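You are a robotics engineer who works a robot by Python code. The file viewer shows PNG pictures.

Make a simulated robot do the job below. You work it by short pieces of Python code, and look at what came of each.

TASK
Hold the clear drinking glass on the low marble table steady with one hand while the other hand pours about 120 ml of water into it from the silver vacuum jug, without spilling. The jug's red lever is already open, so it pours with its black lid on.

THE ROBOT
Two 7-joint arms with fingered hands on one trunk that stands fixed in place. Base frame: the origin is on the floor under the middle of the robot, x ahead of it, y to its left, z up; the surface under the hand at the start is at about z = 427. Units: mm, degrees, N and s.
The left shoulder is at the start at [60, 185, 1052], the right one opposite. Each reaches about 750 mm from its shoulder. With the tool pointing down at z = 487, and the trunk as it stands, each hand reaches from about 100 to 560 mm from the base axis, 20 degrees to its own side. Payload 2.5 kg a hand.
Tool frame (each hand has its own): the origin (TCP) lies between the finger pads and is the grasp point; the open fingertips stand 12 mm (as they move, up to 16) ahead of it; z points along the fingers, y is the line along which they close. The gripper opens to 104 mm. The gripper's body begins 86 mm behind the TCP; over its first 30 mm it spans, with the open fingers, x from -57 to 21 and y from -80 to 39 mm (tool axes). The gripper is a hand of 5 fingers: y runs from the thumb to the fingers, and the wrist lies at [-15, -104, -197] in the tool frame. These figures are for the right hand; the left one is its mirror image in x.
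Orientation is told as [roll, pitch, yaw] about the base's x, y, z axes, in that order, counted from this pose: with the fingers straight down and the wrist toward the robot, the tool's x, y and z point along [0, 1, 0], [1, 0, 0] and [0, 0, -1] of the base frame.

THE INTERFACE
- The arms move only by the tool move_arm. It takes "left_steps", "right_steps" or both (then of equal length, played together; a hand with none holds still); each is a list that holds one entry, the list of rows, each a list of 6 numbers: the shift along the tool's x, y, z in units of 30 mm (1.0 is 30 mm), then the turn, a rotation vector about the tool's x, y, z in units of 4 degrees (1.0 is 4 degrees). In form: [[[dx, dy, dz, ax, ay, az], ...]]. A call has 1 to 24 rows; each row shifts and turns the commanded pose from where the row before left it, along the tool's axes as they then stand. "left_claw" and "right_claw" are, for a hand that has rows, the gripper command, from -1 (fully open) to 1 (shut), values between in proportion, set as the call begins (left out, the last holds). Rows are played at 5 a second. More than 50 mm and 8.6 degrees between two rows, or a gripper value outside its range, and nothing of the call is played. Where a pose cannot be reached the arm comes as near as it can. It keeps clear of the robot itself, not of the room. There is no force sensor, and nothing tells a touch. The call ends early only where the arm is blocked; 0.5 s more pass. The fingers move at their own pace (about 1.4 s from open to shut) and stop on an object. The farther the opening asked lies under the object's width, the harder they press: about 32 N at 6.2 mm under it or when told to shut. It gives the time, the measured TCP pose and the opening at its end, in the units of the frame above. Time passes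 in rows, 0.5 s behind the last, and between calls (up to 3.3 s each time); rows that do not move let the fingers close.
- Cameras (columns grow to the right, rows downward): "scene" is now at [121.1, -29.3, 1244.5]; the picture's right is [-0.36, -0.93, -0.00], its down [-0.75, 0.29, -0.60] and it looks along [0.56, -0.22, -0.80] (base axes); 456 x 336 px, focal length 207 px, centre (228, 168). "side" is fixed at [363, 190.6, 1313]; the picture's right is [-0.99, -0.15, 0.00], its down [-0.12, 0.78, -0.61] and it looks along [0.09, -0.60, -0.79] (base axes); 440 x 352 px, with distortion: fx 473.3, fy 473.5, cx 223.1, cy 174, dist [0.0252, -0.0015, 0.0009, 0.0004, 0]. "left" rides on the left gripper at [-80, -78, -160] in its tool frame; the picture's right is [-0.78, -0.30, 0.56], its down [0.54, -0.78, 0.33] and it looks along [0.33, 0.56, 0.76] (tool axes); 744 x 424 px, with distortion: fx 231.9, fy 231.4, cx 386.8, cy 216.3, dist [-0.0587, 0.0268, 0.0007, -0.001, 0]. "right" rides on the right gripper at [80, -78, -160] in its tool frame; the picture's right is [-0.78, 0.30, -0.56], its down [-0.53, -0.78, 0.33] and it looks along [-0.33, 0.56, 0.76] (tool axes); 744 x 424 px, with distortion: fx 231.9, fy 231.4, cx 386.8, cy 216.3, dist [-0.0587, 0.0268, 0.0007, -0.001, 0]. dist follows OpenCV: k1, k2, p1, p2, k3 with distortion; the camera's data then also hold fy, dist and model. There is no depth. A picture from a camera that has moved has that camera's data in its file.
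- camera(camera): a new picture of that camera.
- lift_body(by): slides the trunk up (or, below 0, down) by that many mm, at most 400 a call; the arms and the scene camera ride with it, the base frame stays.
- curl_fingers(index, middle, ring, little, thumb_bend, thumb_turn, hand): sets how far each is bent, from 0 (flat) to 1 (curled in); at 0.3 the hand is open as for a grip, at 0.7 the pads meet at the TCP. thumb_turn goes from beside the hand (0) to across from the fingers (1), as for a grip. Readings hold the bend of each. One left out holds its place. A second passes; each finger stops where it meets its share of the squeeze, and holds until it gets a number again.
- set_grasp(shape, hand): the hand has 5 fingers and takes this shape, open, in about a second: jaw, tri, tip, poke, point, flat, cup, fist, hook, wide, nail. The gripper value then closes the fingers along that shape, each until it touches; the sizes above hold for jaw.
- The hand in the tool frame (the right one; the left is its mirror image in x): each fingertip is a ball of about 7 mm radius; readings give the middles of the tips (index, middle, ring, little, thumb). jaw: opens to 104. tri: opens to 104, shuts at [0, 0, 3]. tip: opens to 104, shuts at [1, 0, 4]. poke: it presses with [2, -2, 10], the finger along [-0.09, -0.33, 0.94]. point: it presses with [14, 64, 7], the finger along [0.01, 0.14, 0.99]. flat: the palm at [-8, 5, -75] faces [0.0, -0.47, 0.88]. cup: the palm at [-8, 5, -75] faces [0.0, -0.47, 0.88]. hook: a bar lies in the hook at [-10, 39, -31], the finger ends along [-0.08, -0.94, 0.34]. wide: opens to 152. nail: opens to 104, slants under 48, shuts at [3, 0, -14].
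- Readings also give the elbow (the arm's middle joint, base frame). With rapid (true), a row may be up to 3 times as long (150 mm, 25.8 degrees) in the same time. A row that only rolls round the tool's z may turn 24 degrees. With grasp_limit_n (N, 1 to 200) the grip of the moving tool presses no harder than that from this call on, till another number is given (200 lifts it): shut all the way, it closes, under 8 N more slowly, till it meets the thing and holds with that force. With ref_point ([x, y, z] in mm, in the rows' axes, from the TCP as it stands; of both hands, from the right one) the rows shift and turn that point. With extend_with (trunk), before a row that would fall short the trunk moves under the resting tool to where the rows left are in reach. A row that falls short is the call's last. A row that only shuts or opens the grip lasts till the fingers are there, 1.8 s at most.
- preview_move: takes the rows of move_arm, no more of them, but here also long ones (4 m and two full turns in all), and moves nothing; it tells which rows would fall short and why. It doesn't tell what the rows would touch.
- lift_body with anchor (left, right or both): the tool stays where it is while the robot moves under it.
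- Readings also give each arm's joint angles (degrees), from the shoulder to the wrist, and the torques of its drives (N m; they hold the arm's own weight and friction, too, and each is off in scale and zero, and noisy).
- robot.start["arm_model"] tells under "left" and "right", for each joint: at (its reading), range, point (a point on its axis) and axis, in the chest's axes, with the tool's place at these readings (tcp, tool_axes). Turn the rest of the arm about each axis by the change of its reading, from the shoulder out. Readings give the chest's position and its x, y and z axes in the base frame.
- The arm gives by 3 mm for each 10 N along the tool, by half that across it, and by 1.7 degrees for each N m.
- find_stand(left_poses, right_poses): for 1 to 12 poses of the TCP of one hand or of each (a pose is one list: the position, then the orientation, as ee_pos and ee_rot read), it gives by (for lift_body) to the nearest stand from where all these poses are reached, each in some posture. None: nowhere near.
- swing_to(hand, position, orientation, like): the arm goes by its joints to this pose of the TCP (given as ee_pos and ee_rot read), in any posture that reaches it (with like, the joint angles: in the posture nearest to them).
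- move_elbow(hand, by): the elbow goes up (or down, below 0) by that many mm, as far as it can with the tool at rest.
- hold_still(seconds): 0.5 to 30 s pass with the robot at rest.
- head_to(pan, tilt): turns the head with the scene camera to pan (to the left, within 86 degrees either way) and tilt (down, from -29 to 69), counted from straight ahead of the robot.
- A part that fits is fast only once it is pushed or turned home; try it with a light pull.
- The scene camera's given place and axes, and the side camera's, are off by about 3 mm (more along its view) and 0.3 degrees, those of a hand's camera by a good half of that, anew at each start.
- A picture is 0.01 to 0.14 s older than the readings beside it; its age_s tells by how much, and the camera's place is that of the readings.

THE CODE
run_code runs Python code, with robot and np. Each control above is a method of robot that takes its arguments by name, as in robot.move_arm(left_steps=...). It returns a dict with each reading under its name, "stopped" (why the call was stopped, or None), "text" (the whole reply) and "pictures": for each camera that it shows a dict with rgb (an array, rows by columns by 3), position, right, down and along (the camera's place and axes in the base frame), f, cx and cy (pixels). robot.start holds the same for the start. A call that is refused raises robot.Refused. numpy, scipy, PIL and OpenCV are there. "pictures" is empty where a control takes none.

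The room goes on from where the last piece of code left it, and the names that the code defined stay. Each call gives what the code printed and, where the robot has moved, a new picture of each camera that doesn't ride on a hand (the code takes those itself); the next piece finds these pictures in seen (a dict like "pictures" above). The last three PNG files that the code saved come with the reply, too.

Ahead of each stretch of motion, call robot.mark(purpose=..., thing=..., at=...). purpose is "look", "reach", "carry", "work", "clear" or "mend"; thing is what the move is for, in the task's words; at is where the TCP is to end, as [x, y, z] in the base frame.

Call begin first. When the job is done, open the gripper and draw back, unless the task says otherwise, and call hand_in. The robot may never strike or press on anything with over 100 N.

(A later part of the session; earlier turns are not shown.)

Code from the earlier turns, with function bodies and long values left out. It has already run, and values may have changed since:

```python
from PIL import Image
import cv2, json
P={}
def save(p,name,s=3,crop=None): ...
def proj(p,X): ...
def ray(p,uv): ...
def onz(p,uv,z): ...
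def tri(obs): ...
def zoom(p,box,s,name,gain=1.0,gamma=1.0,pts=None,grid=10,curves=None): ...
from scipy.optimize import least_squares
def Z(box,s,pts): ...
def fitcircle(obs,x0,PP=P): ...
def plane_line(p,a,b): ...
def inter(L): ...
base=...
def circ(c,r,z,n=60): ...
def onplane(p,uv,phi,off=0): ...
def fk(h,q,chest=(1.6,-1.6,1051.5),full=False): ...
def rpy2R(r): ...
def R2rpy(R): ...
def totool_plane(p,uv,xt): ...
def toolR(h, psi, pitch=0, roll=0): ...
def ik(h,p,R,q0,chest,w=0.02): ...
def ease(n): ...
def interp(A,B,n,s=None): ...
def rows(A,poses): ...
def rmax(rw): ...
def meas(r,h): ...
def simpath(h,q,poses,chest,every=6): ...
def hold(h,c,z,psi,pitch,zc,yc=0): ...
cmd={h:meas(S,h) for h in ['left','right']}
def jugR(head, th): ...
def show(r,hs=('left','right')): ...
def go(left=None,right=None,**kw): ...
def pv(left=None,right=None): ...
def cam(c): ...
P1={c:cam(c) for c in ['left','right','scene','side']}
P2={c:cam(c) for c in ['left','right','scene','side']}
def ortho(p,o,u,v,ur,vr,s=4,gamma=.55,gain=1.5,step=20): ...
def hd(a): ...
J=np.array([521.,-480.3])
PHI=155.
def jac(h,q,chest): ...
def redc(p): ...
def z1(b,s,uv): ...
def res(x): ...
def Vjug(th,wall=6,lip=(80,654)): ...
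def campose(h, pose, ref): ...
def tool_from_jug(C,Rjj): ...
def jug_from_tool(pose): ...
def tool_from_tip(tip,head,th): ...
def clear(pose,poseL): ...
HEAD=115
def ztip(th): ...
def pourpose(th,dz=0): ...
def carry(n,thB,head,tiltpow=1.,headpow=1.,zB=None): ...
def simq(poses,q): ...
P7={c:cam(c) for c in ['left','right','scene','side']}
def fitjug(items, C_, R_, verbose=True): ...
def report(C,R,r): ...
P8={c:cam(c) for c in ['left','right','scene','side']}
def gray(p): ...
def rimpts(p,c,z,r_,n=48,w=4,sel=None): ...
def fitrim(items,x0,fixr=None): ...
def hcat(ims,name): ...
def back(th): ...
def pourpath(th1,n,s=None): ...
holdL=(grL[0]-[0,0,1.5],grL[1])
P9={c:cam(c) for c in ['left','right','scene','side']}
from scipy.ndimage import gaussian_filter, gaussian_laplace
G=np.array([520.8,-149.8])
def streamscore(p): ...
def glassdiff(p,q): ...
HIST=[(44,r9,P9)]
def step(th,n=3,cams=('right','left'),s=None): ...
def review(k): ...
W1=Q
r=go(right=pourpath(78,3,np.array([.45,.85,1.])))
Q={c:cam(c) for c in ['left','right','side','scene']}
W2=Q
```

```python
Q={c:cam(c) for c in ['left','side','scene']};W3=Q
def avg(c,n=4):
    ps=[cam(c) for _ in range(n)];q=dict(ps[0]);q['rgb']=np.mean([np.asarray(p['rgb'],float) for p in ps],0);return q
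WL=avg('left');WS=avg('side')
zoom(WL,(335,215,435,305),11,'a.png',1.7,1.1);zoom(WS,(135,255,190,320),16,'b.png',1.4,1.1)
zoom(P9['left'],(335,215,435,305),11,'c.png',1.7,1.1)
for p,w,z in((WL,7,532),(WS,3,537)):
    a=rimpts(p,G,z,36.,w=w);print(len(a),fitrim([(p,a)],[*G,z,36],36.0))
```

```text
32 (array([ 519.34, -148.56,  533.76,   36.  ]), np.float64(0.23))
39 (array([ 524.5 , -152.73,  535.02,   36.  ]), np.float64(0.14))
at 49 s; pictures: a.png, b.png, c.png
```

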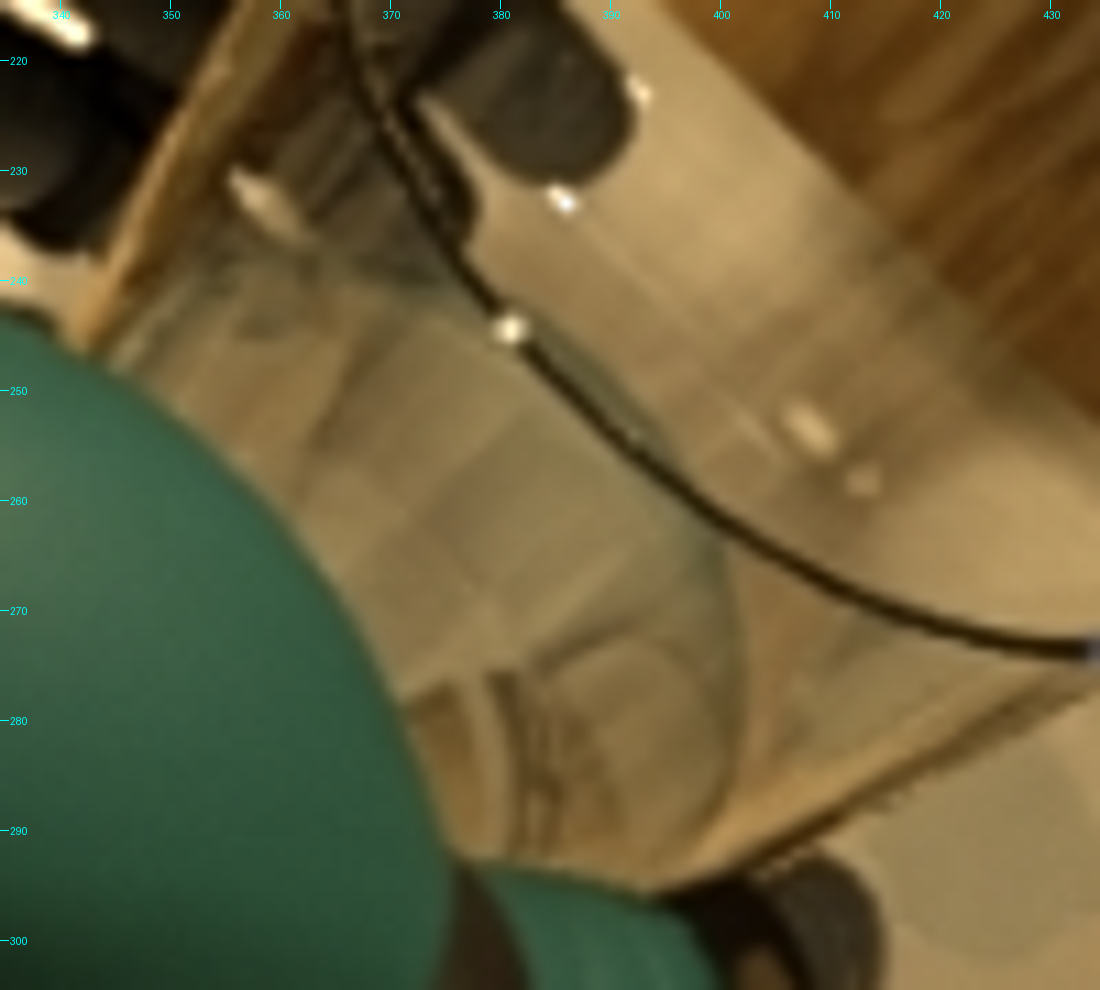

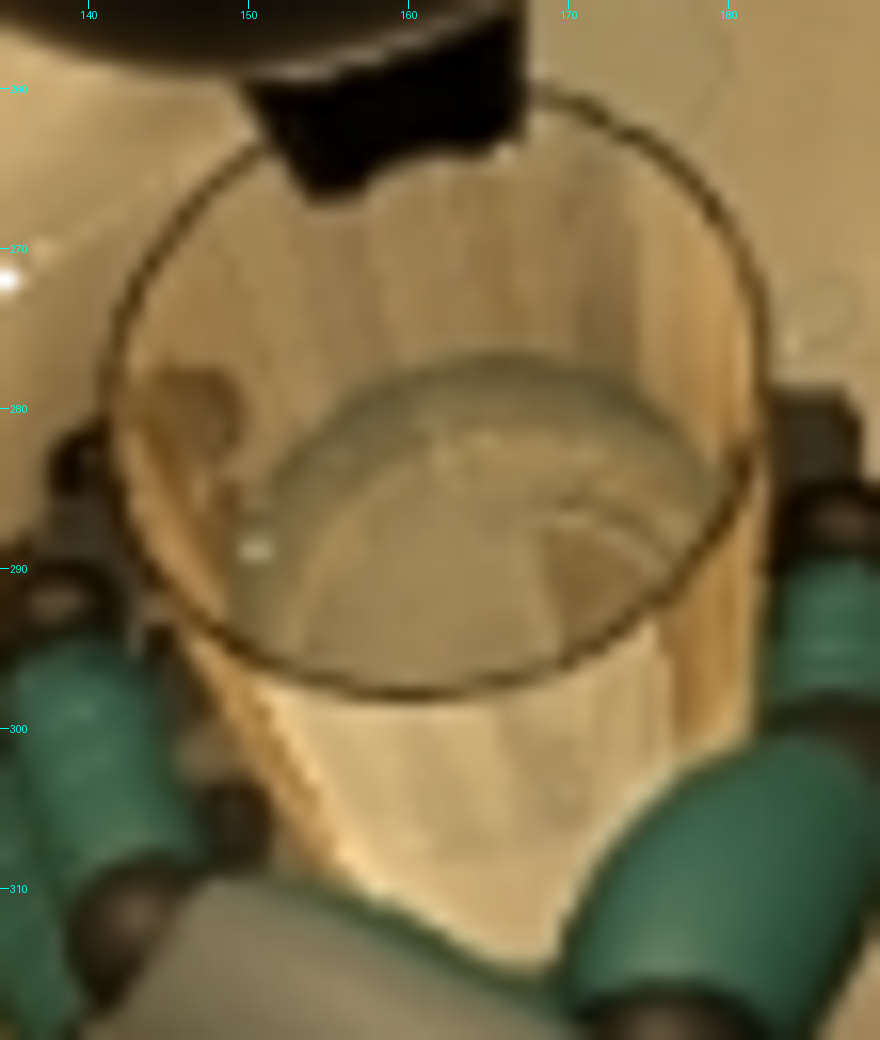

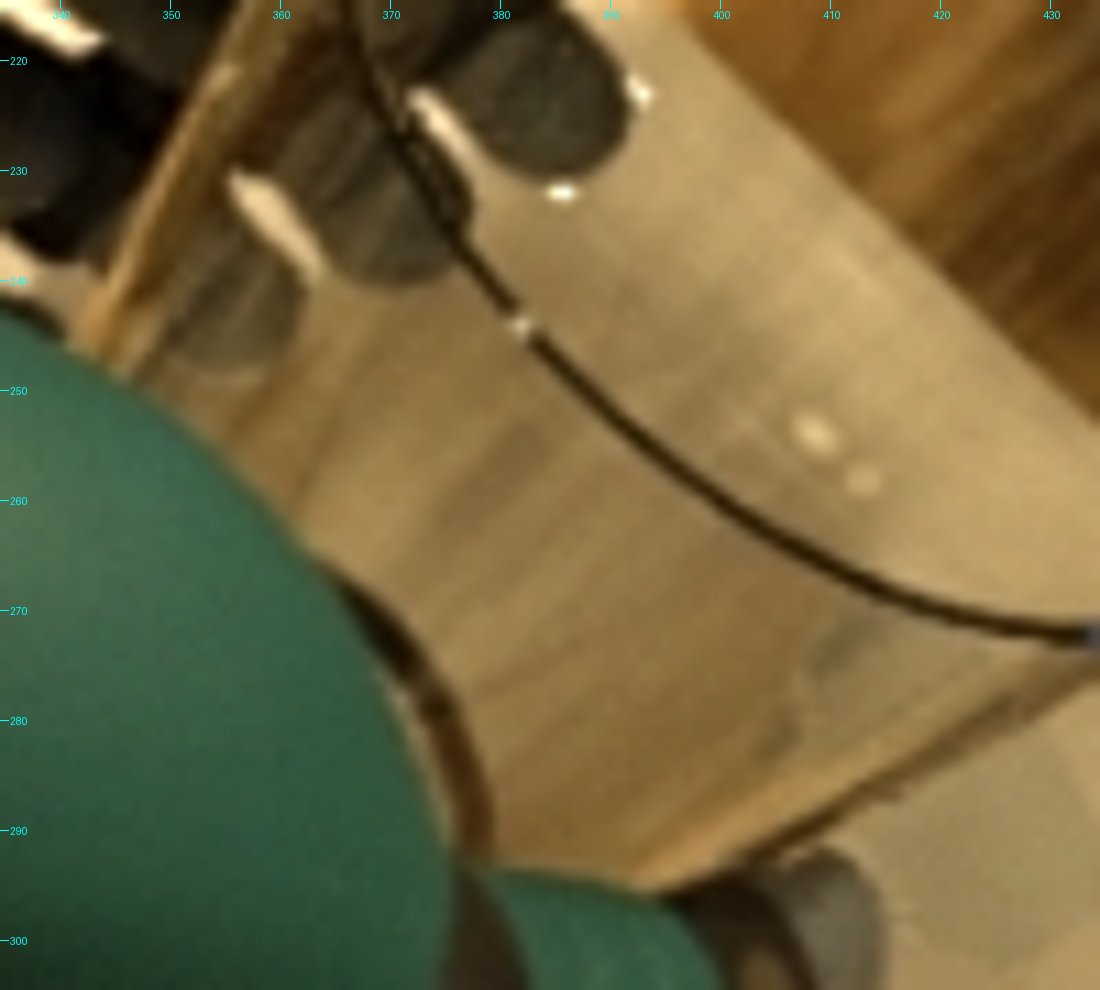

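```python
def rimc(p,w,z):
    a=rimpts(p,G,z,36.,w=w);return fitrim([(p,a)],[*G,z,36],36.0)[0][:3]
def fitlevel(p,c,uvs,x0=(55,29),free=False):
    def res(x):
        X=np.array([onz(p,uv,c[2]-x[0]) for uv in uvs]);cc=c[:2]+(x[2:4] if free else 0)
        return np.r_[np.hypot(*(X[:,:2]-cc).T)-x[1],(0.15*x[2:4] if free else [])]
    s=least_squares(res,list(x0)+([0,0] if free else []));return s.x.round(1),np.abs(s.fun).max().round(2)
bw=(335,215);bws=(135,255)
cL=rimc(WL,7,532);cS=rimc(WS,3,537)
wl=Z(bw,11,[(130,335),(185,275),(250,248),(330,246),(440,268),(540,313),(620,380),(680,455),(725,555),(747,670),(740,770),(700,835)])
ws=Z(bws,16,[(226,600),(245,505),(300,432),(380,380),(490,350),(580,362),(660,410),(722,480)])
print('water L',fitlevel(WL,cL,wl),fitlevel(WL,cL,wl,free=True));print('water S',fitlevel(WS,cS,ws),fitlevel(WS,cS,ws,free=True))
c9=rimc(P9['left'],7,532)
for nm,pts in(('outer',[(345,575),(400,620),(450,690),(480,760),(495,840)]),('inner',[(345,600),(385,655),(425,725),(450,790),(462,850)])):
    print('bottom ring L',nm,fitlevel(P9['left'],c9,Z(bw,11,pts),(95,25)))
c8=rimc(P8['side'],3,537)
print('bottom ring S8',fitlevel(P8['side'],c8,Z((135,250),12,[(232,548),(270,495),(330,452),(400,437),(455,447),(495,475)]),(95,25)))
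c7=rimc(P7['side'],3,537)
print('bottom edge S7',fitlevel(P7['side'],c7,Z((135,250),12,[(245,535),(285,480),(340,442),(400,428),(460,438),(500,460)]),(95,25)))
def cone(p,c,uvs):
    out=[]
    for uv in uvs:
        d=ray(p,uv);t=np.linspace(50,1100,8000);X=p['position']+t[:,None]*d
        rr=np.hypot(*(X[:,:2]-c[:2]).T);dep=c[2]-X[:,2];i=np.argmin(rr+0.1*dep);out.append((round(dep[i],1),round(rr[i],1)))
    return out
c2=rimc(P2['left'],4,532)
print('L2 sil',cone(P2['left'],c2,Z((360,220),8,[(440,228),(330,358),(200,515),(760,657),(600,730),(455,793)])))
print('W sil outer',cone(WL,cL,Z(bw,11,[(235,10),(150,170),(70,320),(1080,700),(900,790),(720,875)])))
print('W sil inner',cone(WL,cL,Z(bw,11,[(290,10),(190,185),(105,345),(1000,680),(820,765),(690,845)])))
# glass foot seen in scene camera and first pictures
print('scene foot',fitlevel(P7['scene'],np.array([520.7,-153.5,534.]),Z((195,110),12,[(195,525),(230,560),(285,572),(340,560)]),(95,26)))
for c,w in(('left',3),('right',3),('side',3)):
    cc=rimc(P[c],w,534);print(c,cc,fitlevel(P[c],cc,base[c],(95,26)))
for nm,a,b,c_ in(('big drop',(415,135),(830,265),None),):pass
print('drops',tri([(P2['left'],z1((360,220),8,(550,826))),(P['side'],z1((130,245),10,(560,305))),(P['right'],z1((215,130),11,(602,768))),(P['left'],z1((450,130),11,(803,487)))]))
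```

```text
water L (array([54.6, 28.1]), np.float64(0.43)) (array([54.3, 28.1, -0.3,  0.2]), np.float64(0.37))
water S (array([54.9, 29.9]), np.float64(0.81)) (array([54.9, 30. ,  0.4,  0.3]), np.float64(0.43))
bottom ring L outer (array([96.8, 28.8]), np.float64(0.41))
bottom ring L inner (array([96. , 24.4]), np.float64(0.86))
bottom ring S8 (array([93.1, 25.7]), np.float64(0.34))
bottom edge S7 (array([91.7, 25.5]), np.float64(0.21))
L2 sil [(np.float64(13.2), np.float64(35.1)), (np.float64(44.1), np.float64(31.6)), (np.float64(87.4), np.float64(26.4)), (np.float64(12.8), np.float64(35.1)), (np.float64(42.4), np.float64(33.0)), (np.float64(73.1), np.float64(30.5))]
W sil outer [(np.float64(18.8), np.float64(35.2)), (np.float64(34.9), np.float64(33.7)), (np.float64(51.9), np.float64(32.2)), (np.float64(10.9), np.float64(35.5)), (np.float64(27.2), np.float64(33.5)), (np.float64(45.7), np.float64(30.9))]
W sil inner [(np.float64(17.2), np.float64(32.3)), (np.float64(35.0), np.float64(30.9)), (np.float64(53.2), np.float64(29.0)), (np.float64(15.9), np.float64(31.7)), (np.float64(32.9), np.float64(29.1)), (np.float64(47.5), np.float64(28.1))]
scene foot (array([102.5,  25.4]), np.float64(0.25))
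left [ 519.86 -151.92  538.78] (array([99.3, 26.5]), np.float64(0.54))
right [ 517.77 -153.07  536.83] (array([96.7, 27.8]), np.float64(0.62))
side [ 523.09 -154.35  536.9 ] (array([103.6,  26.2]), np.float64(0.56))
drops (array([ 498.9, -209.6,  430.3]), [array([ 1. , -2.2]), array([0.5, 1.8]), array([ 0.7, -0.3]), array([1. , 0.6])])
at 49 s; pictures: none, as the robot has not moved
```

```python
on=HIST[-1][2]['left'];dry=HIST[-2][2]['left'];con=rimc(on,7,532);print(con,rimc(dry,7,532))
def rin(d): return 34.6-0.098*d
pts=np.vstack([circ(con,rin(d),con[2]-d,90) for d in (85,95)])
box=(350,245,410,300)
hcat([zoom(dry,box,11,None,1.9,1.2,pts=pts),zoom(on,box,11,None,1.9,1.2),zoom(on,box,11,None,1.9,1.2,pts=pts)],'a.png')
c1=rimc(W1['left'],7,532)
hcat([zoom(W1['left'],(335,225,415,300),10,None,1.9,1.2),zoom(W1['left'],(335,225,415,300),10,None,1.9,1.2,pts=np.vstack([circ(c1,rin(d),c1[2]-d,90) for d in (60,70)]))],'b.png')
cc=rimc(P1['left'],3,534);print(cc)
pp=np.vstack([circ(cc,26.5,cc[2]-102,40),circ(cc,25.4,cc[2]-93,40)])
hcat([zoom(P1['left'],(285,325,350,390),12,None,1.6,1.3),zoom(P1['left'],(285,325,350,390),12,None,1.6,1.3,pts=pp)],'c.png')
def vol(d,db=93.5,w=0):
    a,b=rin(d)+w,rin(db)+w;return np.pi*(db-d)*(a*a+a*b+b*b)/3000
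print([(d,round(vol(d))) for d in (70,65,60,54.6,50,47,44,41,0)])
```

```text
[ 519.97 -148.57  533.47] [ 519.76 -148.41  533.91]
[ 520.62 -152.54  532.85]
[(70, 52), (65, 65), (60, 77), (54.6, 92), (50, 104), (47, 112), (44, 121), (41, 130), (0, 267)]
at 49 s; pictures: a.png, b.png, c.png
```

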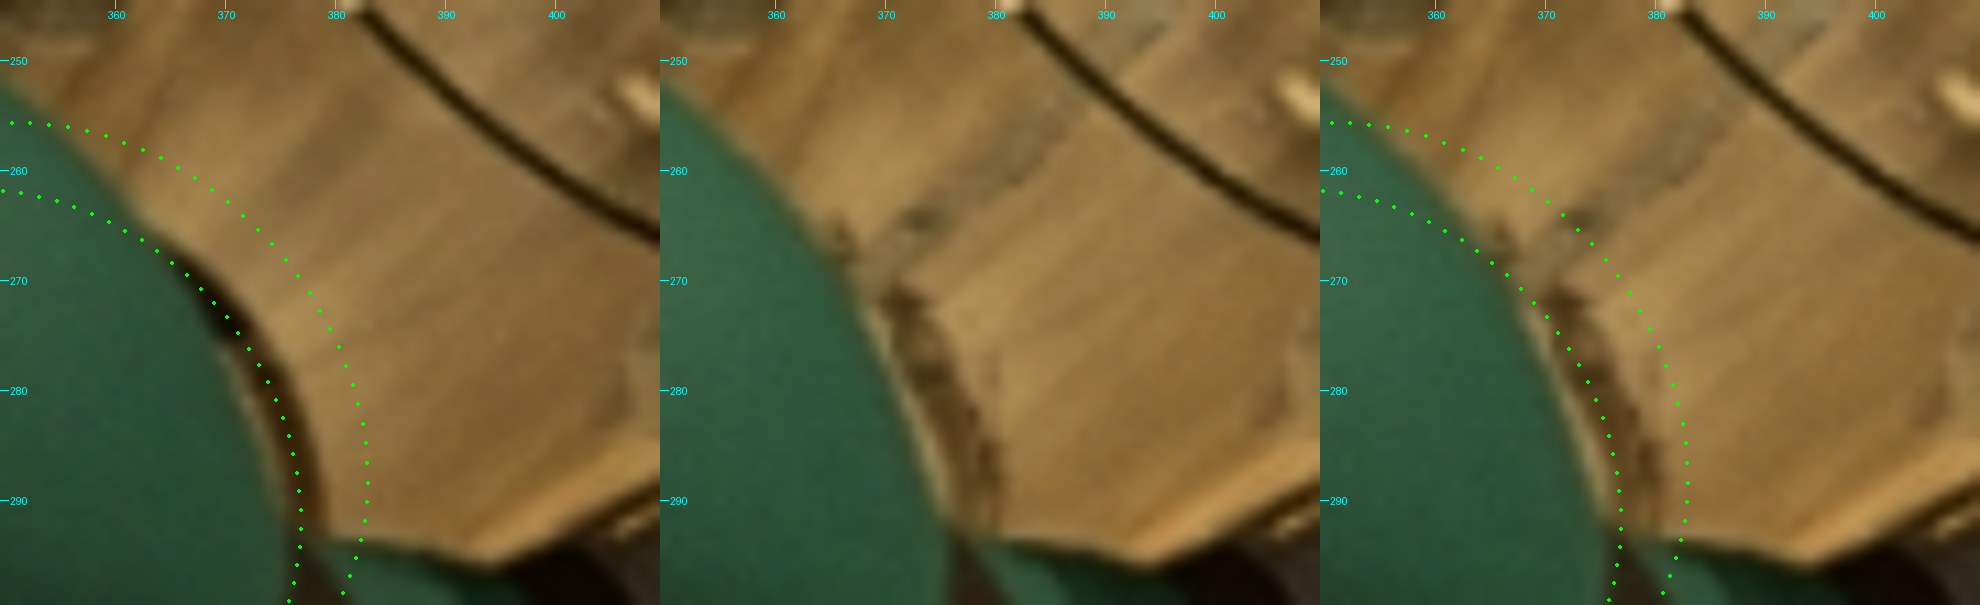

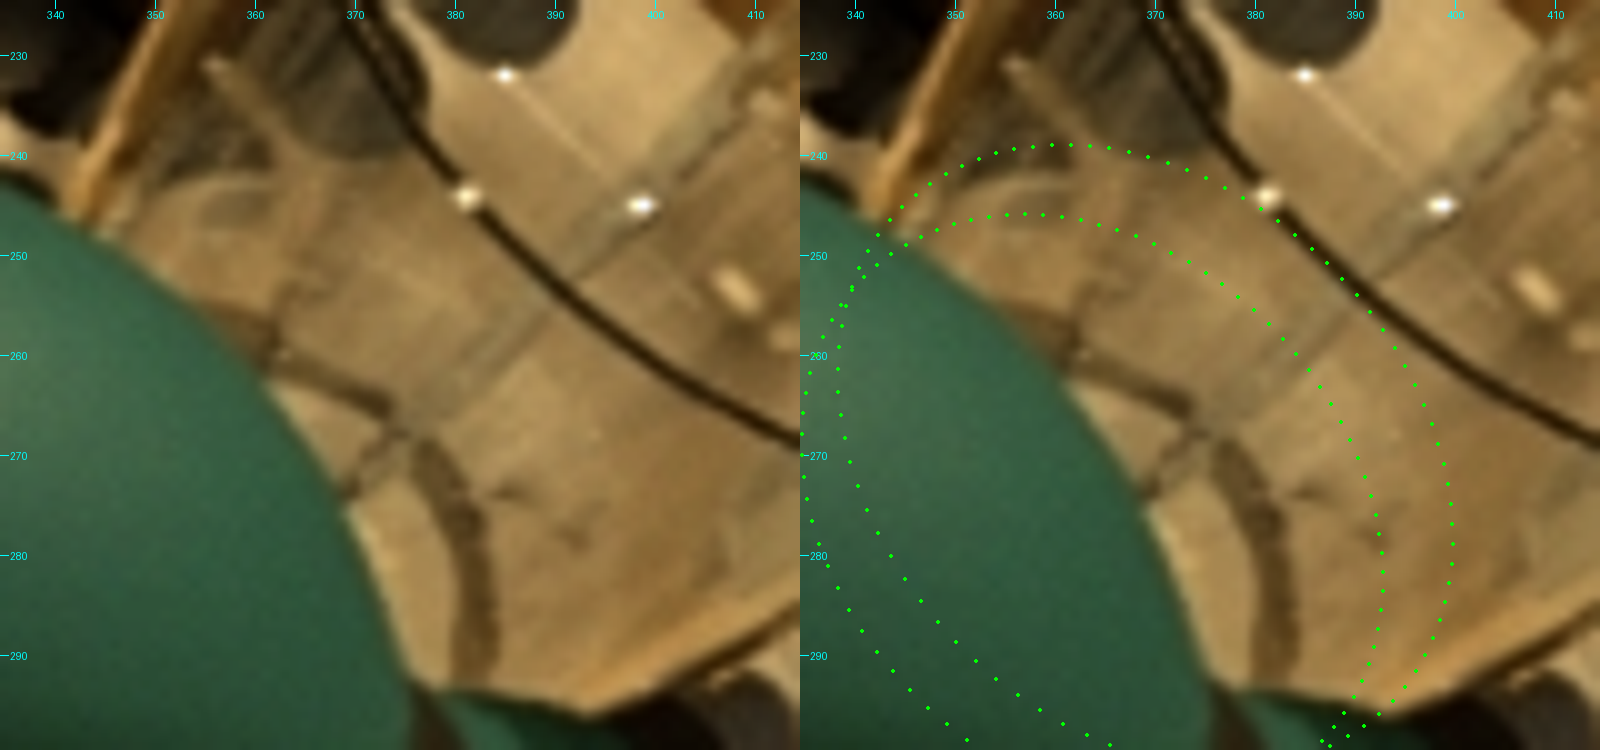

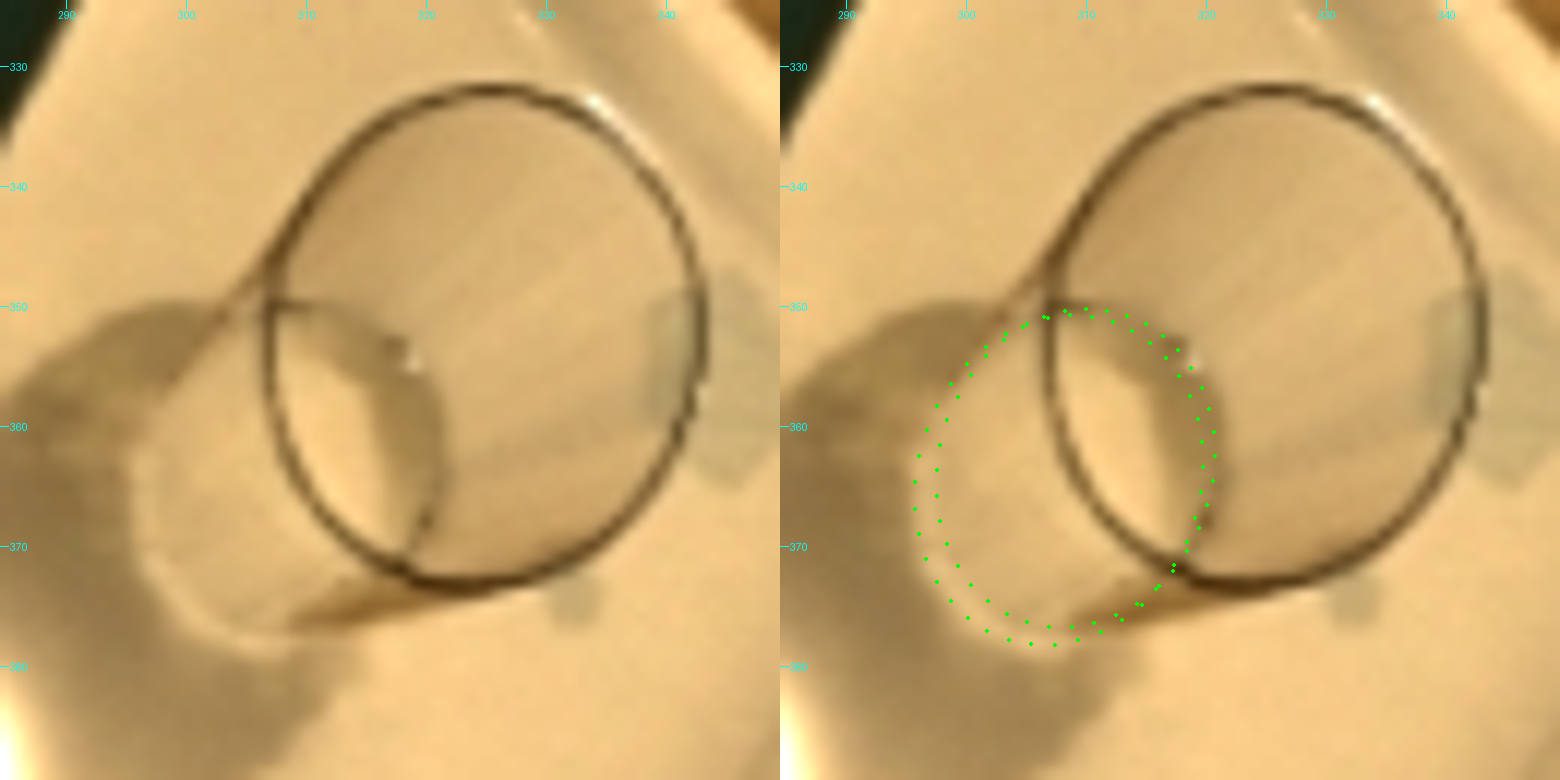

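```python
def unwrap(p,c,az,ds):
    A,D=np.meshgrid(np.radians(az),ds);rr=rin(D)-0.6
    X=np.stack([c[0]+rr*np.cos(A),c[1]+rr*np.sin(A),c[2]-D],-1)
    uv=proj(p,X.reshape(-1,3)).reshape(*A.shape,2).astype(np.float32)
    return cv2.remap(np.asarray(p['rgb'],np.float32),uv[...,0],uv[...,1],cv2.INTER_CUBIC)
az=np.arange(-125,35,1.);ds=np.arange(20,100,.5)
ims=[];U={}
for nm,p in(('dry',dry),('on',on),('W1',W1['left']),('W2',W2['left']),('WL',WL)):
    c=rimc(p,7,532);u=unwrap(p,c,az,ds);U[nm]=u
    a=np.clip(u*1.5,0,255).astype(np.uint8)
    ch=np.log((u[...,2]+5)/(u[...,0]+5))-np.log((U['dry'][...,2]+5)/(U['dry'][...,0]+5));ch=gaussian_filter(ch,(1,3))
    df=np.abs(u-U['dry']).mean(2)
    b=np.clip(128+ch*600,0,255).astype(np.uint8);d_=np.clip(df*12,0,255).astype(np.uint8)
    im=Image.fromarray(np.vstack([a,np.dstack([b]*3),np.dstack([d_]*3)])).resize((len(az)*2,len(ds)*6));ims.append(im)
hcat(ims,'a.png')
hcat([zoom(on and HIST[-1][2]['right'],(240,330,330,424),7,None,1.3,0.8),zoom(W1['right'],(240,330,330,424),7,None,1.3,0.8),zoom(HIST[-2][2]['right'],(240,330,330,424),7,None,1.3,0.8)],'b.png')
print([(k,v.get('age_s')) for k,v in W1.items()])
```

```text
[('left', 0.019), ('right', 0.02), ('side', 0.029), ('scene', 0.037)]
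at 49 s; pictures: a.png, b.png
```

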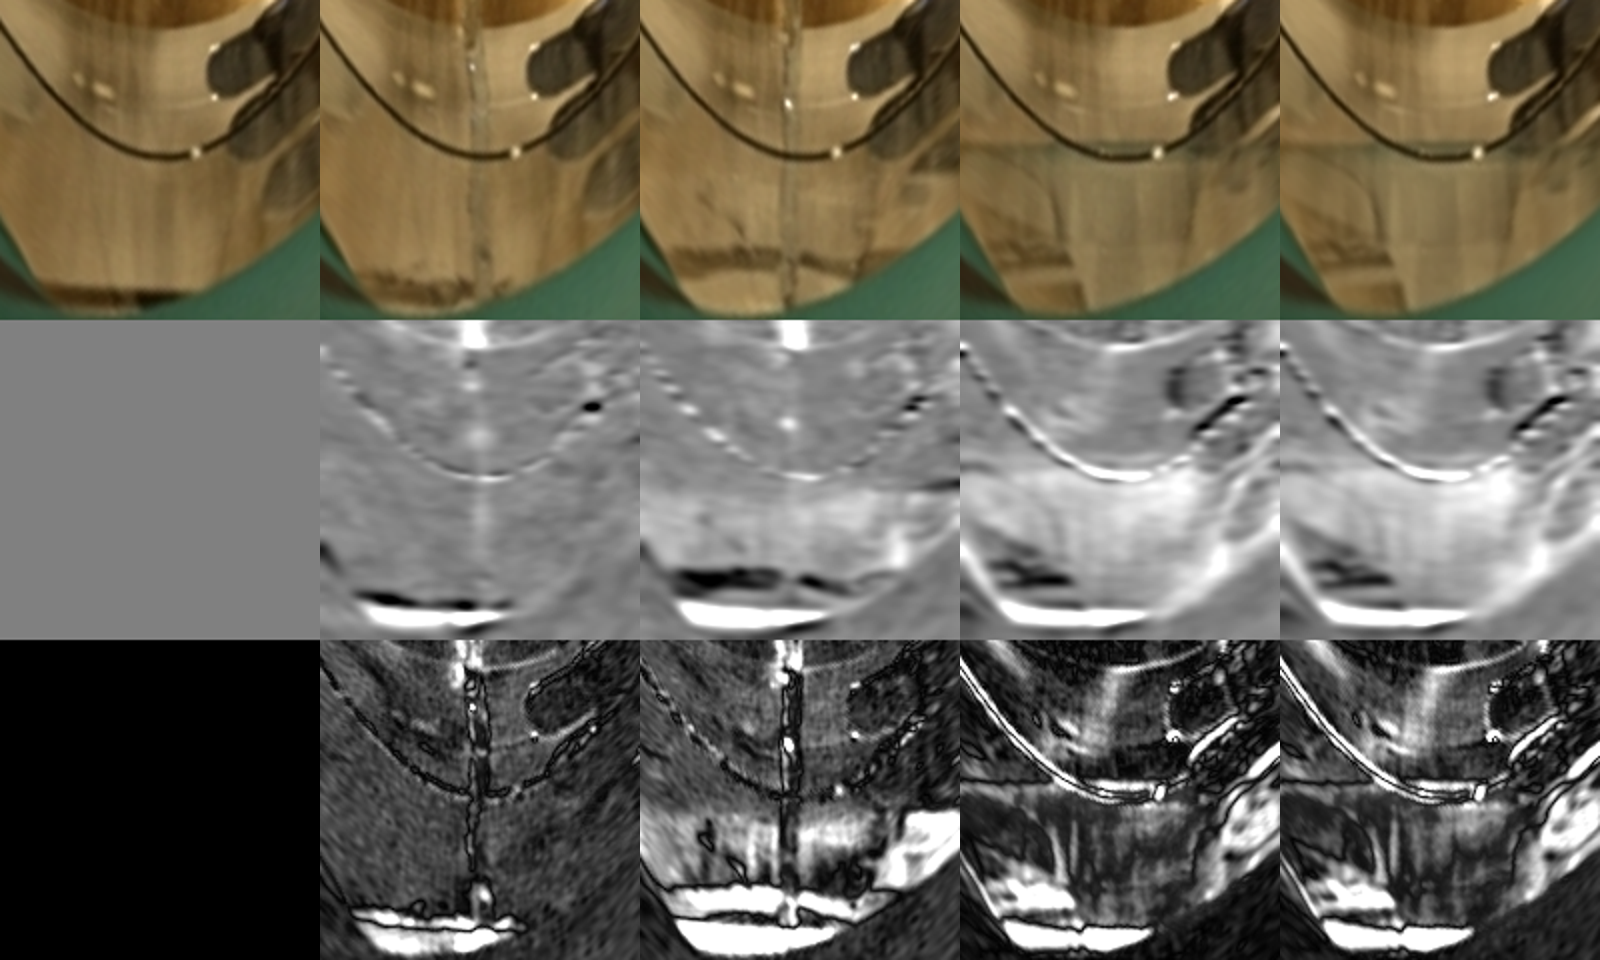

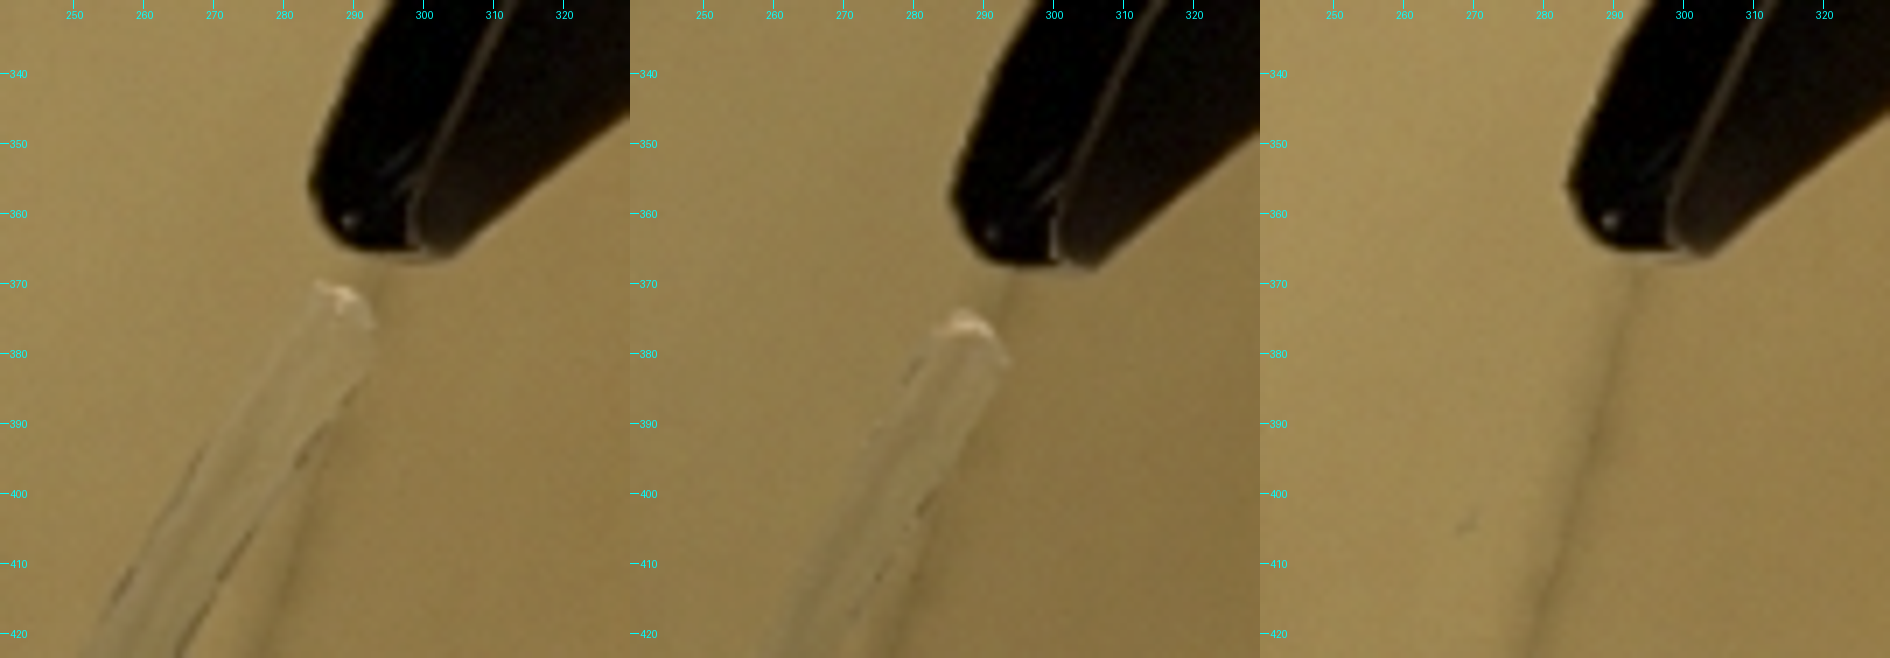

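```python
az=np.arange(-120,-5,1.);ds=np.arange(10,80,.5)
cdry=rimc(dry,7,532)
def chroma(u): return np.log((u[...,2]+5)/(u[...,0]+5))
UD=unwrap(dry,cdry,az,ds);CD=gaussian_filter(chroma(UD),(1,2))
gd_=UD.mean(2);rimmask=gaussian_filter((gd_<0.72*gaussian_filter(gd_,5)).astype(float),2)>0.05
def level(p):
    u=unwrap(p,cL,az,ds);ch=gaussian_filter(chroma(u),(1,2))-CD
    st=np.max(gaussian_filter(ch[(ds>=12)&(ds<=20)].mean(0),1.5)[(az>-75)&(az<-25)])-np.median(ch[(ds>=12)&(ds<=20)])
    m=np.where(rimmask|((az>-56)&(az<-38))[None,:],np.nan,ch);prof=np.nanmedian(m,1)
    k=10;sc=np.array([prof[i:i+k].mean()-prof[i-k:i].mean() for i in range(k,len(ds)-k)]);dd=ds[k:-k];sc[dd<32]=-1
    i=np.argmax(sc);return dd[i],round(sc[i],3),round(st,3)
import time
for nm,p in(('78',HIST[-4][2]['left']),('80',HIST[-3][2]['left']),('on',on),('W1',W1['left']),('W2',W2['left']),('W3',W3['left']),('WL',WL)):
    t0=time.time();print(nm,level(p),round(time.time()-t0,3))
```

```text
78 (np.float64(38.0), np.float32(0.018), np.float32(0.039)) 0.01
80 (np.float64(60.5), np.float32(0.007), np.float32(0.027)) 0.006
on (np.float64(51.5), np.float32(0.009), np.float32(0.289)) 0.005
W1 (np.float64(64.0), np.float32(0.054), np.float32(0.295)) 0.005
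W2 (np.float64(57.0), np.float32(0.07), np.float32(0.029)) 0.005
W3 (np.float64(57.0), np.float32(0.069), np.float32(0.035)) 0.005
WL (np.float64(57.0), np.float32(0.071), np.float32(0.029)) 0.006
at 49 s; pictures: none, as the robot has not moved
```

```python
th=85.1
r=go(right=pourpath(th,5,np.array([.3,.6,.82,.94,1.])));tstart=r['t'];tflow=None;TR_=[];tlast=tstart
try:
    for i in range(14):
        p=cam('left');d,q,st=level(p);V=vol(d-1.5);t=r['t'];TR_.append((t,p))
        if st>0.12 and tflow is None: tflow=t-0.4
        print(round(t,2),'th',th,'d',d,q,st,'V',round(V))
        if q>0.025 and d<=48.5: break
        if tflow is not None and t-tflow>3.8: break
        if st<0.12 and t-tlast>0.9 and th<86.6:
            th+=0.8;r=go(right=pourpath(th,1,np.array([1.])));tlast=r['t']
        else: r=robot.hold_still(seconds=0.5)
finally:
    r=go(right=pourpath(72,5,np.array([.25,.55,.8,.95,1.])))
show(r)
WL2=avg('left');WS2=avg('side');print(level(WL2))
zoom(WL2,(335,215,435,305),11,'a.png',1.7,1.1);zoom(WS2,(135,255,190,320),16,'b.png',1.4,1.1)
hcat([zoom(p,(335,185,465,305),3,None,1.5,1.0,grid=0) for t,p in TR_[-5:]],'c.png')
```

```text
50.6 th 85.1 d 57.0 0.066 0.295 V 89
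51.3 th 85.1 d 49.5 0.071 0.306 V 110
52.0 th 85.1 d 44.0 0.036 0.276 V 125
t 54.0 stopped None chest [3.9, -2.1, 710.5]
left pos [521.5, -160.5, 487.9] err [-0.6  1.2  0.8] [-0.12  0.08 -0.3 ] w 55.1 bend [0.48, 0.48, 0.48, 0.53, 0.49, 1.0]
    q [29.8, 2.3, -43.2, 89.1, 14.4, -36.3, 84.6] elbow [208.8, 182.9, 481.7] tau [8.98, -2.75, 2.47, 4.61, -0.12, 1.35, 0.0]
right pos [556.5, -213.8, 637.9] err [ 1.  -1.5  1.4] [-0.2  -0.21 -0.12] w 91.5 bend [0.45, 0.41, 0.37, 0.32, 0.37, 0.97]
    q [36.9, 53.7, -61.0, 94.9, 84.2, 63.5, -9.6] elbow [173.0, -390.9, 576.5] tau [13.37, 4.53, 9.18, 3.77, -2.63, 2.38, -0.61]
(np.float64(39.5), np.float32(0.036), np.float32(0.05))
at 54 s; pictures: scene, side, a.png, b.png, c.png
```

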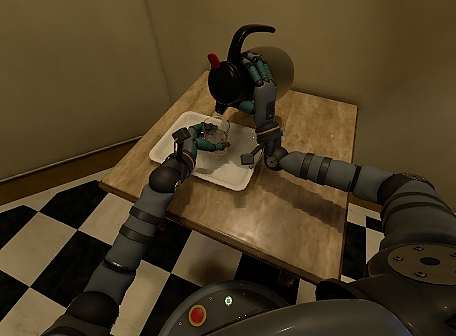

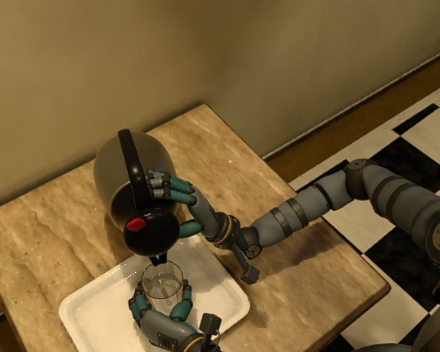

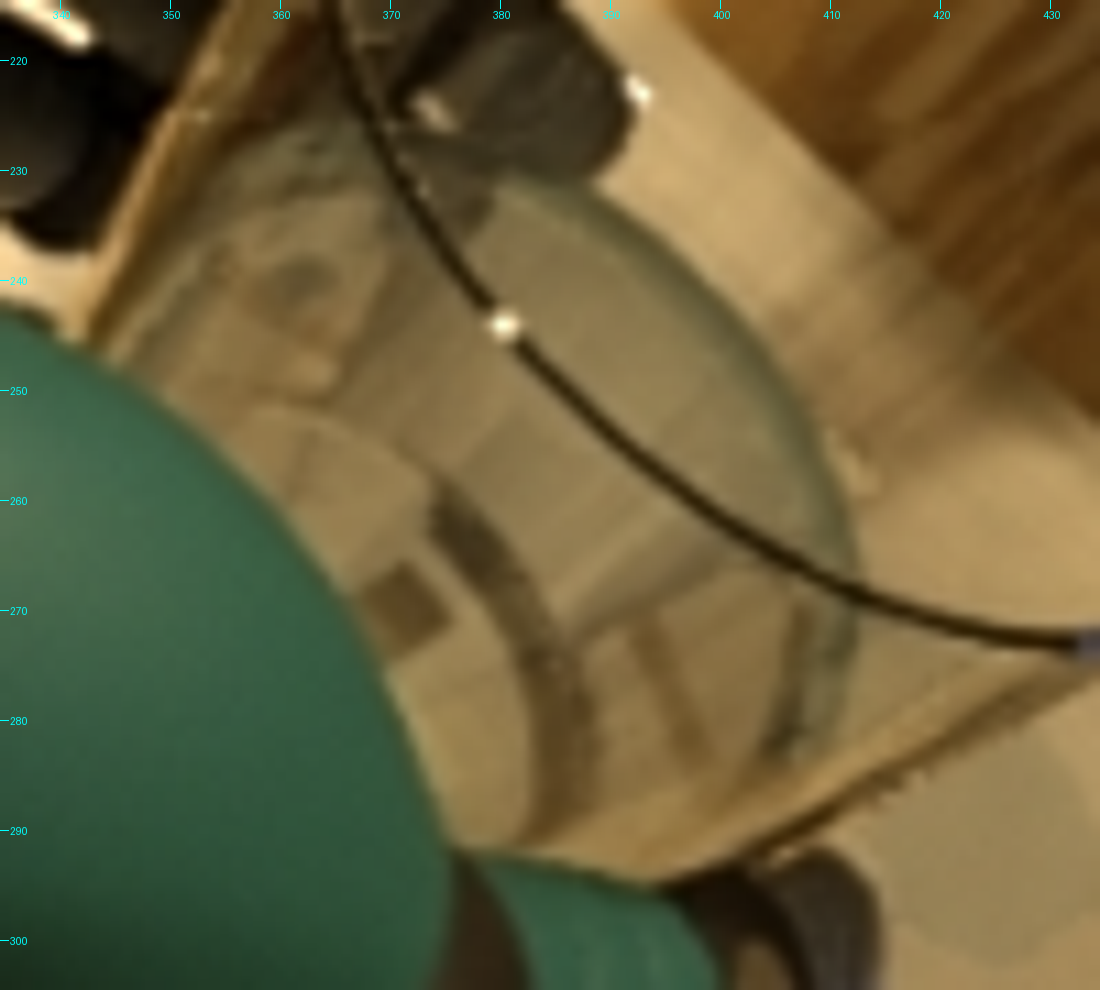

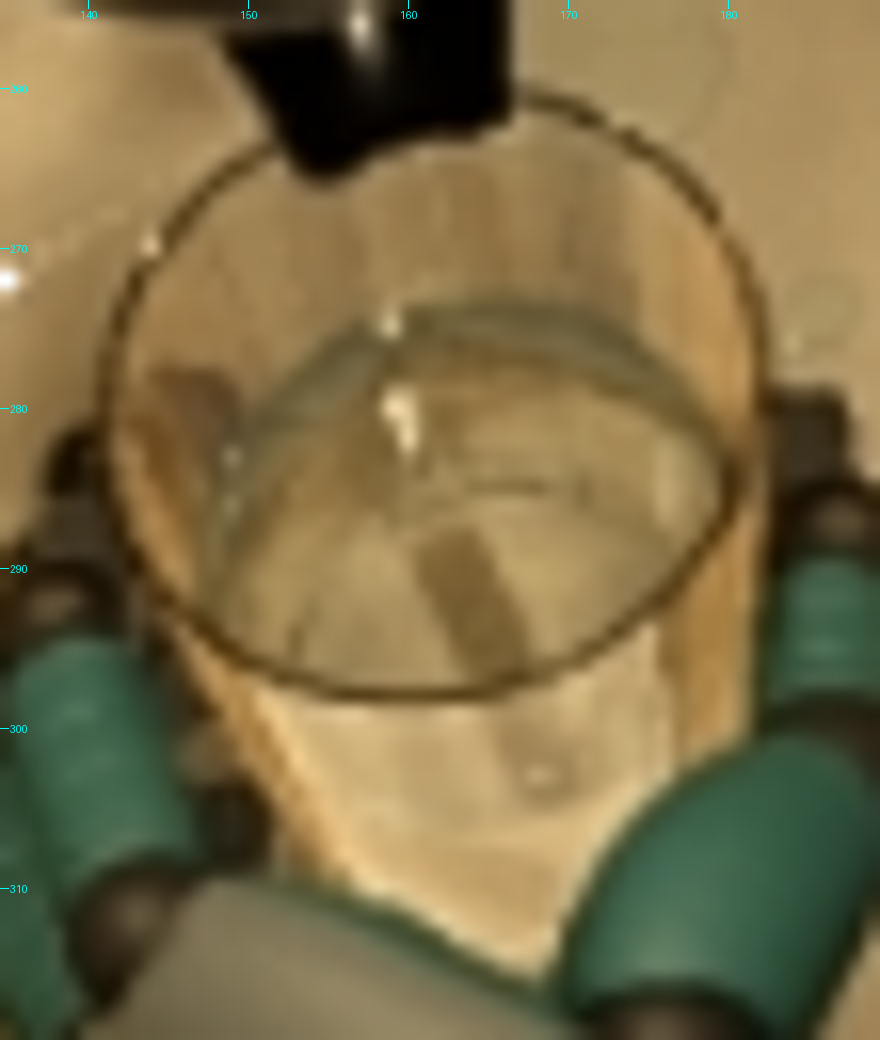

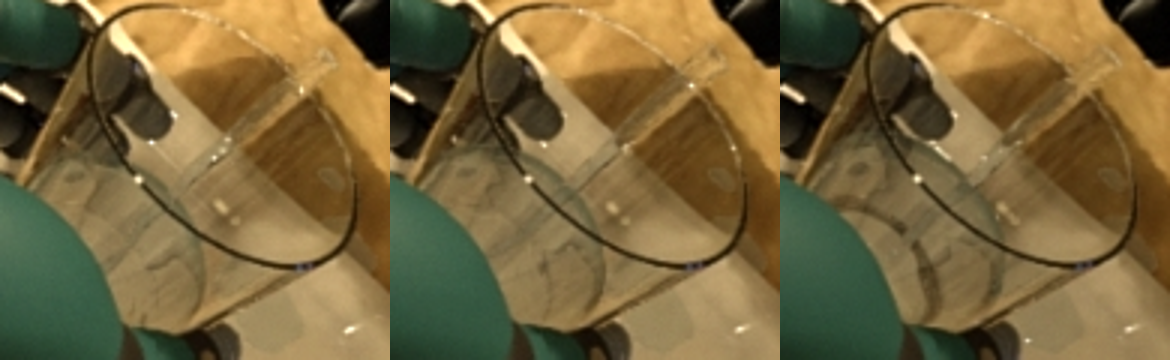

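```python
cL2=rimc(WL2,7,532);cS2=rimc(WS2,3,537);print(cL2,cS2)
wl2=Z(bw,11,[(110,335),(165,215),(215,155),(290,122),(345,118),(600,188),(700,262),(785,365),(835,470),(858,600),(852,700),(825,765)])
ws2=Z(bws,16,[(195,570),(215,470),(280,385),(350,332),(450,302),(560,310),(650,355),(725,450)])
print('L',fitlevel(WL2,cL2,wl2,(42,30)),fitlevel(WL2,cL2,wl2,(42,30),True));print('S',fitlevel(WS2,cS2,ws2,(42,30)),fitlevel(WS2,cS2,ws2,(42,30),True))
for d in (39,40,41,42): print(d,[round(vol(d,db,w)) for db,w in((92,-1.1),(92,0),(93.5,-.6),(93.5,0),(96,0))])
zoom(cam('scene'),(140,90,300,210),7,'a.png',1.2,0.9);zoom(WS2,(50,220,270,352),5,'b.png',1.1,0.9)
```

```text
[ 519.77 -147.92  533.41] [ 524.58 -151.58  536.28]
L (array([41.5, 30.6]), np.float64(0.71)) (array([41.1, 30.5, -0.1,  0.4]), np.float64(0.55))
S (array([42.8, 31.2]), np.float64(0.69)) (array([42.9, 31.3,  0.5,  0.2]), np.float64(0.26))
39 [122, 133, 130, 136, 141]
40 [120, 130, 127, 133, 138]
41 [117, 127, 124, 130, 135]
42 [114, 124, 121, 127, 132]
at 54 s; pictures: a.png, b.png
```

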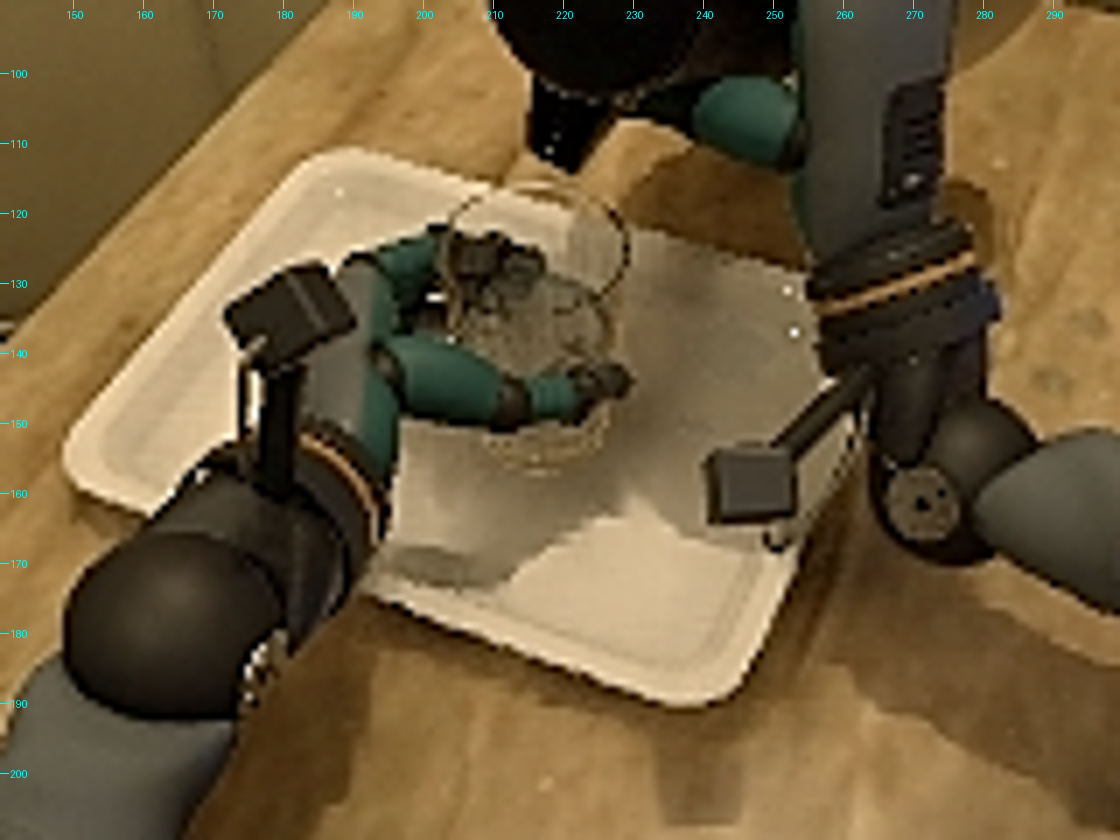

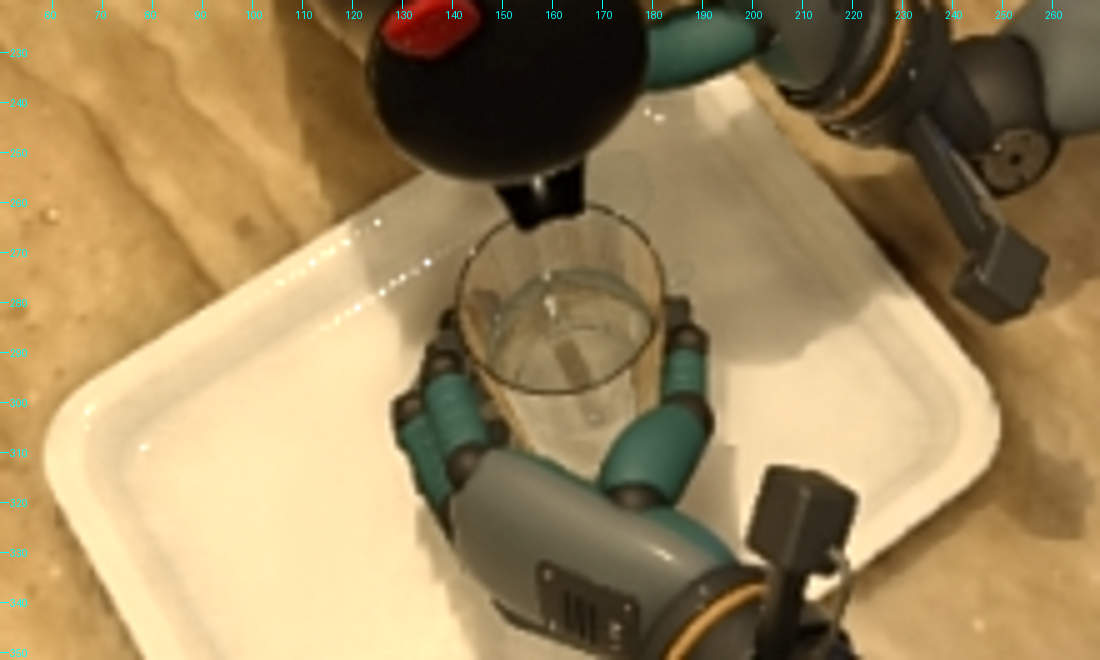

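```python
p1=pourpath(28,14)
saved=cmd['right']
def carryback(A,n,CB,hB=PHI,tB=0.):
    CA,RA=jug_from_tool(A);hA=HEAD;tA=np.degrees(np.arccos(RA[2,2]))
    sh=np.r_[ease(n-3),np.ones(3)];sz=np.r_[np.zeros(n-9),ease(9)];out=[]
    for t,u in zip(sh,sz):
        C=CA+(CB-CA)*t;C[2]=CA[2]+(CB[2]-CA[2])*u
        s=1-t;tt=1-(1-s)**2;hh=s**1.4
        out.append(tool_from_jug(C,jugR(hB+(hA-hB)*hh,tB+(tA-tB)*tt)))
    return out
p2=carryback(p1[-1],24,np.r_[J,646.],PHI,1.)
print([clear(p,holdL) for p in p1[::4]]);print([(p[0].round(),clear(p,holdL)['low']) for p in p2[2::3]])
Qs=simq(p1+p2,np.array(r['right_joint angles']));print(Qs[-1].round(),Qs[14:,5].min(),np.abs(np.diff(Qs,axis=0)).max(0).round(),rmax(rows(p1[-1],p2)))
t=pv(right=p1);print(t);assert t.startswith('every row')
robot.mark(purpose='carry',thing='silver vacuum jug',at=[float(v) for v in p2[-1][0]-[0,0,26]])
r=go(right=p1);show(r,['right']);print(r['right_fingertips'],redc(cam('right')))
assert r['stopped'] is None and r['right_gripper_width']>87
t=pv(right=p2);print(t);assert t.startswith('every row')
r=go(right=p2);show(r);print(r['right_fingertips']);r10=r
P10={c:cam(c) for c in ['left','right','scene','side']}
zoom(P10['right'],(275,150,475,390),5,'a.png',1.8,0.5);zoom(P10['left'],(480,100,744,330),5,'b.png',1.5,0.55);zoom(P10['side'],(135,60,255,205),8,'c.png',1.3,0.6)
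print([redc(P10[c]) for c in ['right','left','side','scene']])
```

```text
[{'low': 501, 'handlow': 460, 'jug_glass': 40, 'hand_glass': 25, 'jug_left': 63, 'hands': 62}, {'low': 475, 'handlow': 477, 'jug_glass': 55, 'hand_glass': 37, 'jug_left': 80, 'hands': 73}, {'low': 472, 'handlow': 520, 'jug_glass': 60, 'hand_glass': 71, 'jug_left': 84, 'hands': 75}, {'low': 472, 'handlow': 558, 'jug_glass': 49, 'hand_glass': 95, 'jug_left': 69, 'hands': 95}]
[(array([ 568., -264.,  677.]), 472), (array([ 562., -303.,  676.]), 471), (array([ 556., -343.,  676.]), 470), (array([ 549., -382.,  675.]), 469), (array([ 542., -422.,  674.]), 470), (array([ 535., -461.,  665.]), 467), (array([ 532., -480.,  653.]), 460), (array([ 532., -480.,  645.]), 452)]
Traceback (most recent call last):
  File "code19", line 16, in simq
    for p,R in poses: Q.append(ik('right',p,R,Q[-1],ch)[0])
                               ~~^^^^^^^^^^^^^^^^^^^^^^
  File "code7", line 8, in ik
    s=least_squares(res,np.clip(q0,lo+1e-3,hi-1e-3),bounds=(lo,hi));return s.x,np.linalg.norm(s.fun[:6])
  File "code7", line 6, in res
    pp,RR=fk(h,q,chest)
          ~~^^^^^^^^^^^
  File "code5", line 27, in fk
    pos=R@np.array(m['tcp'])+t+chest;Rt=R@np.array(m['tool_axes']).T
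        ~~~~~~~~~~~~~~~~~~~~~~^~~~~~
ValueError: operands could not be broadcast together with shapes (3,) (160,160)
at 54 s; pictures: none, as the robot has not moved
```

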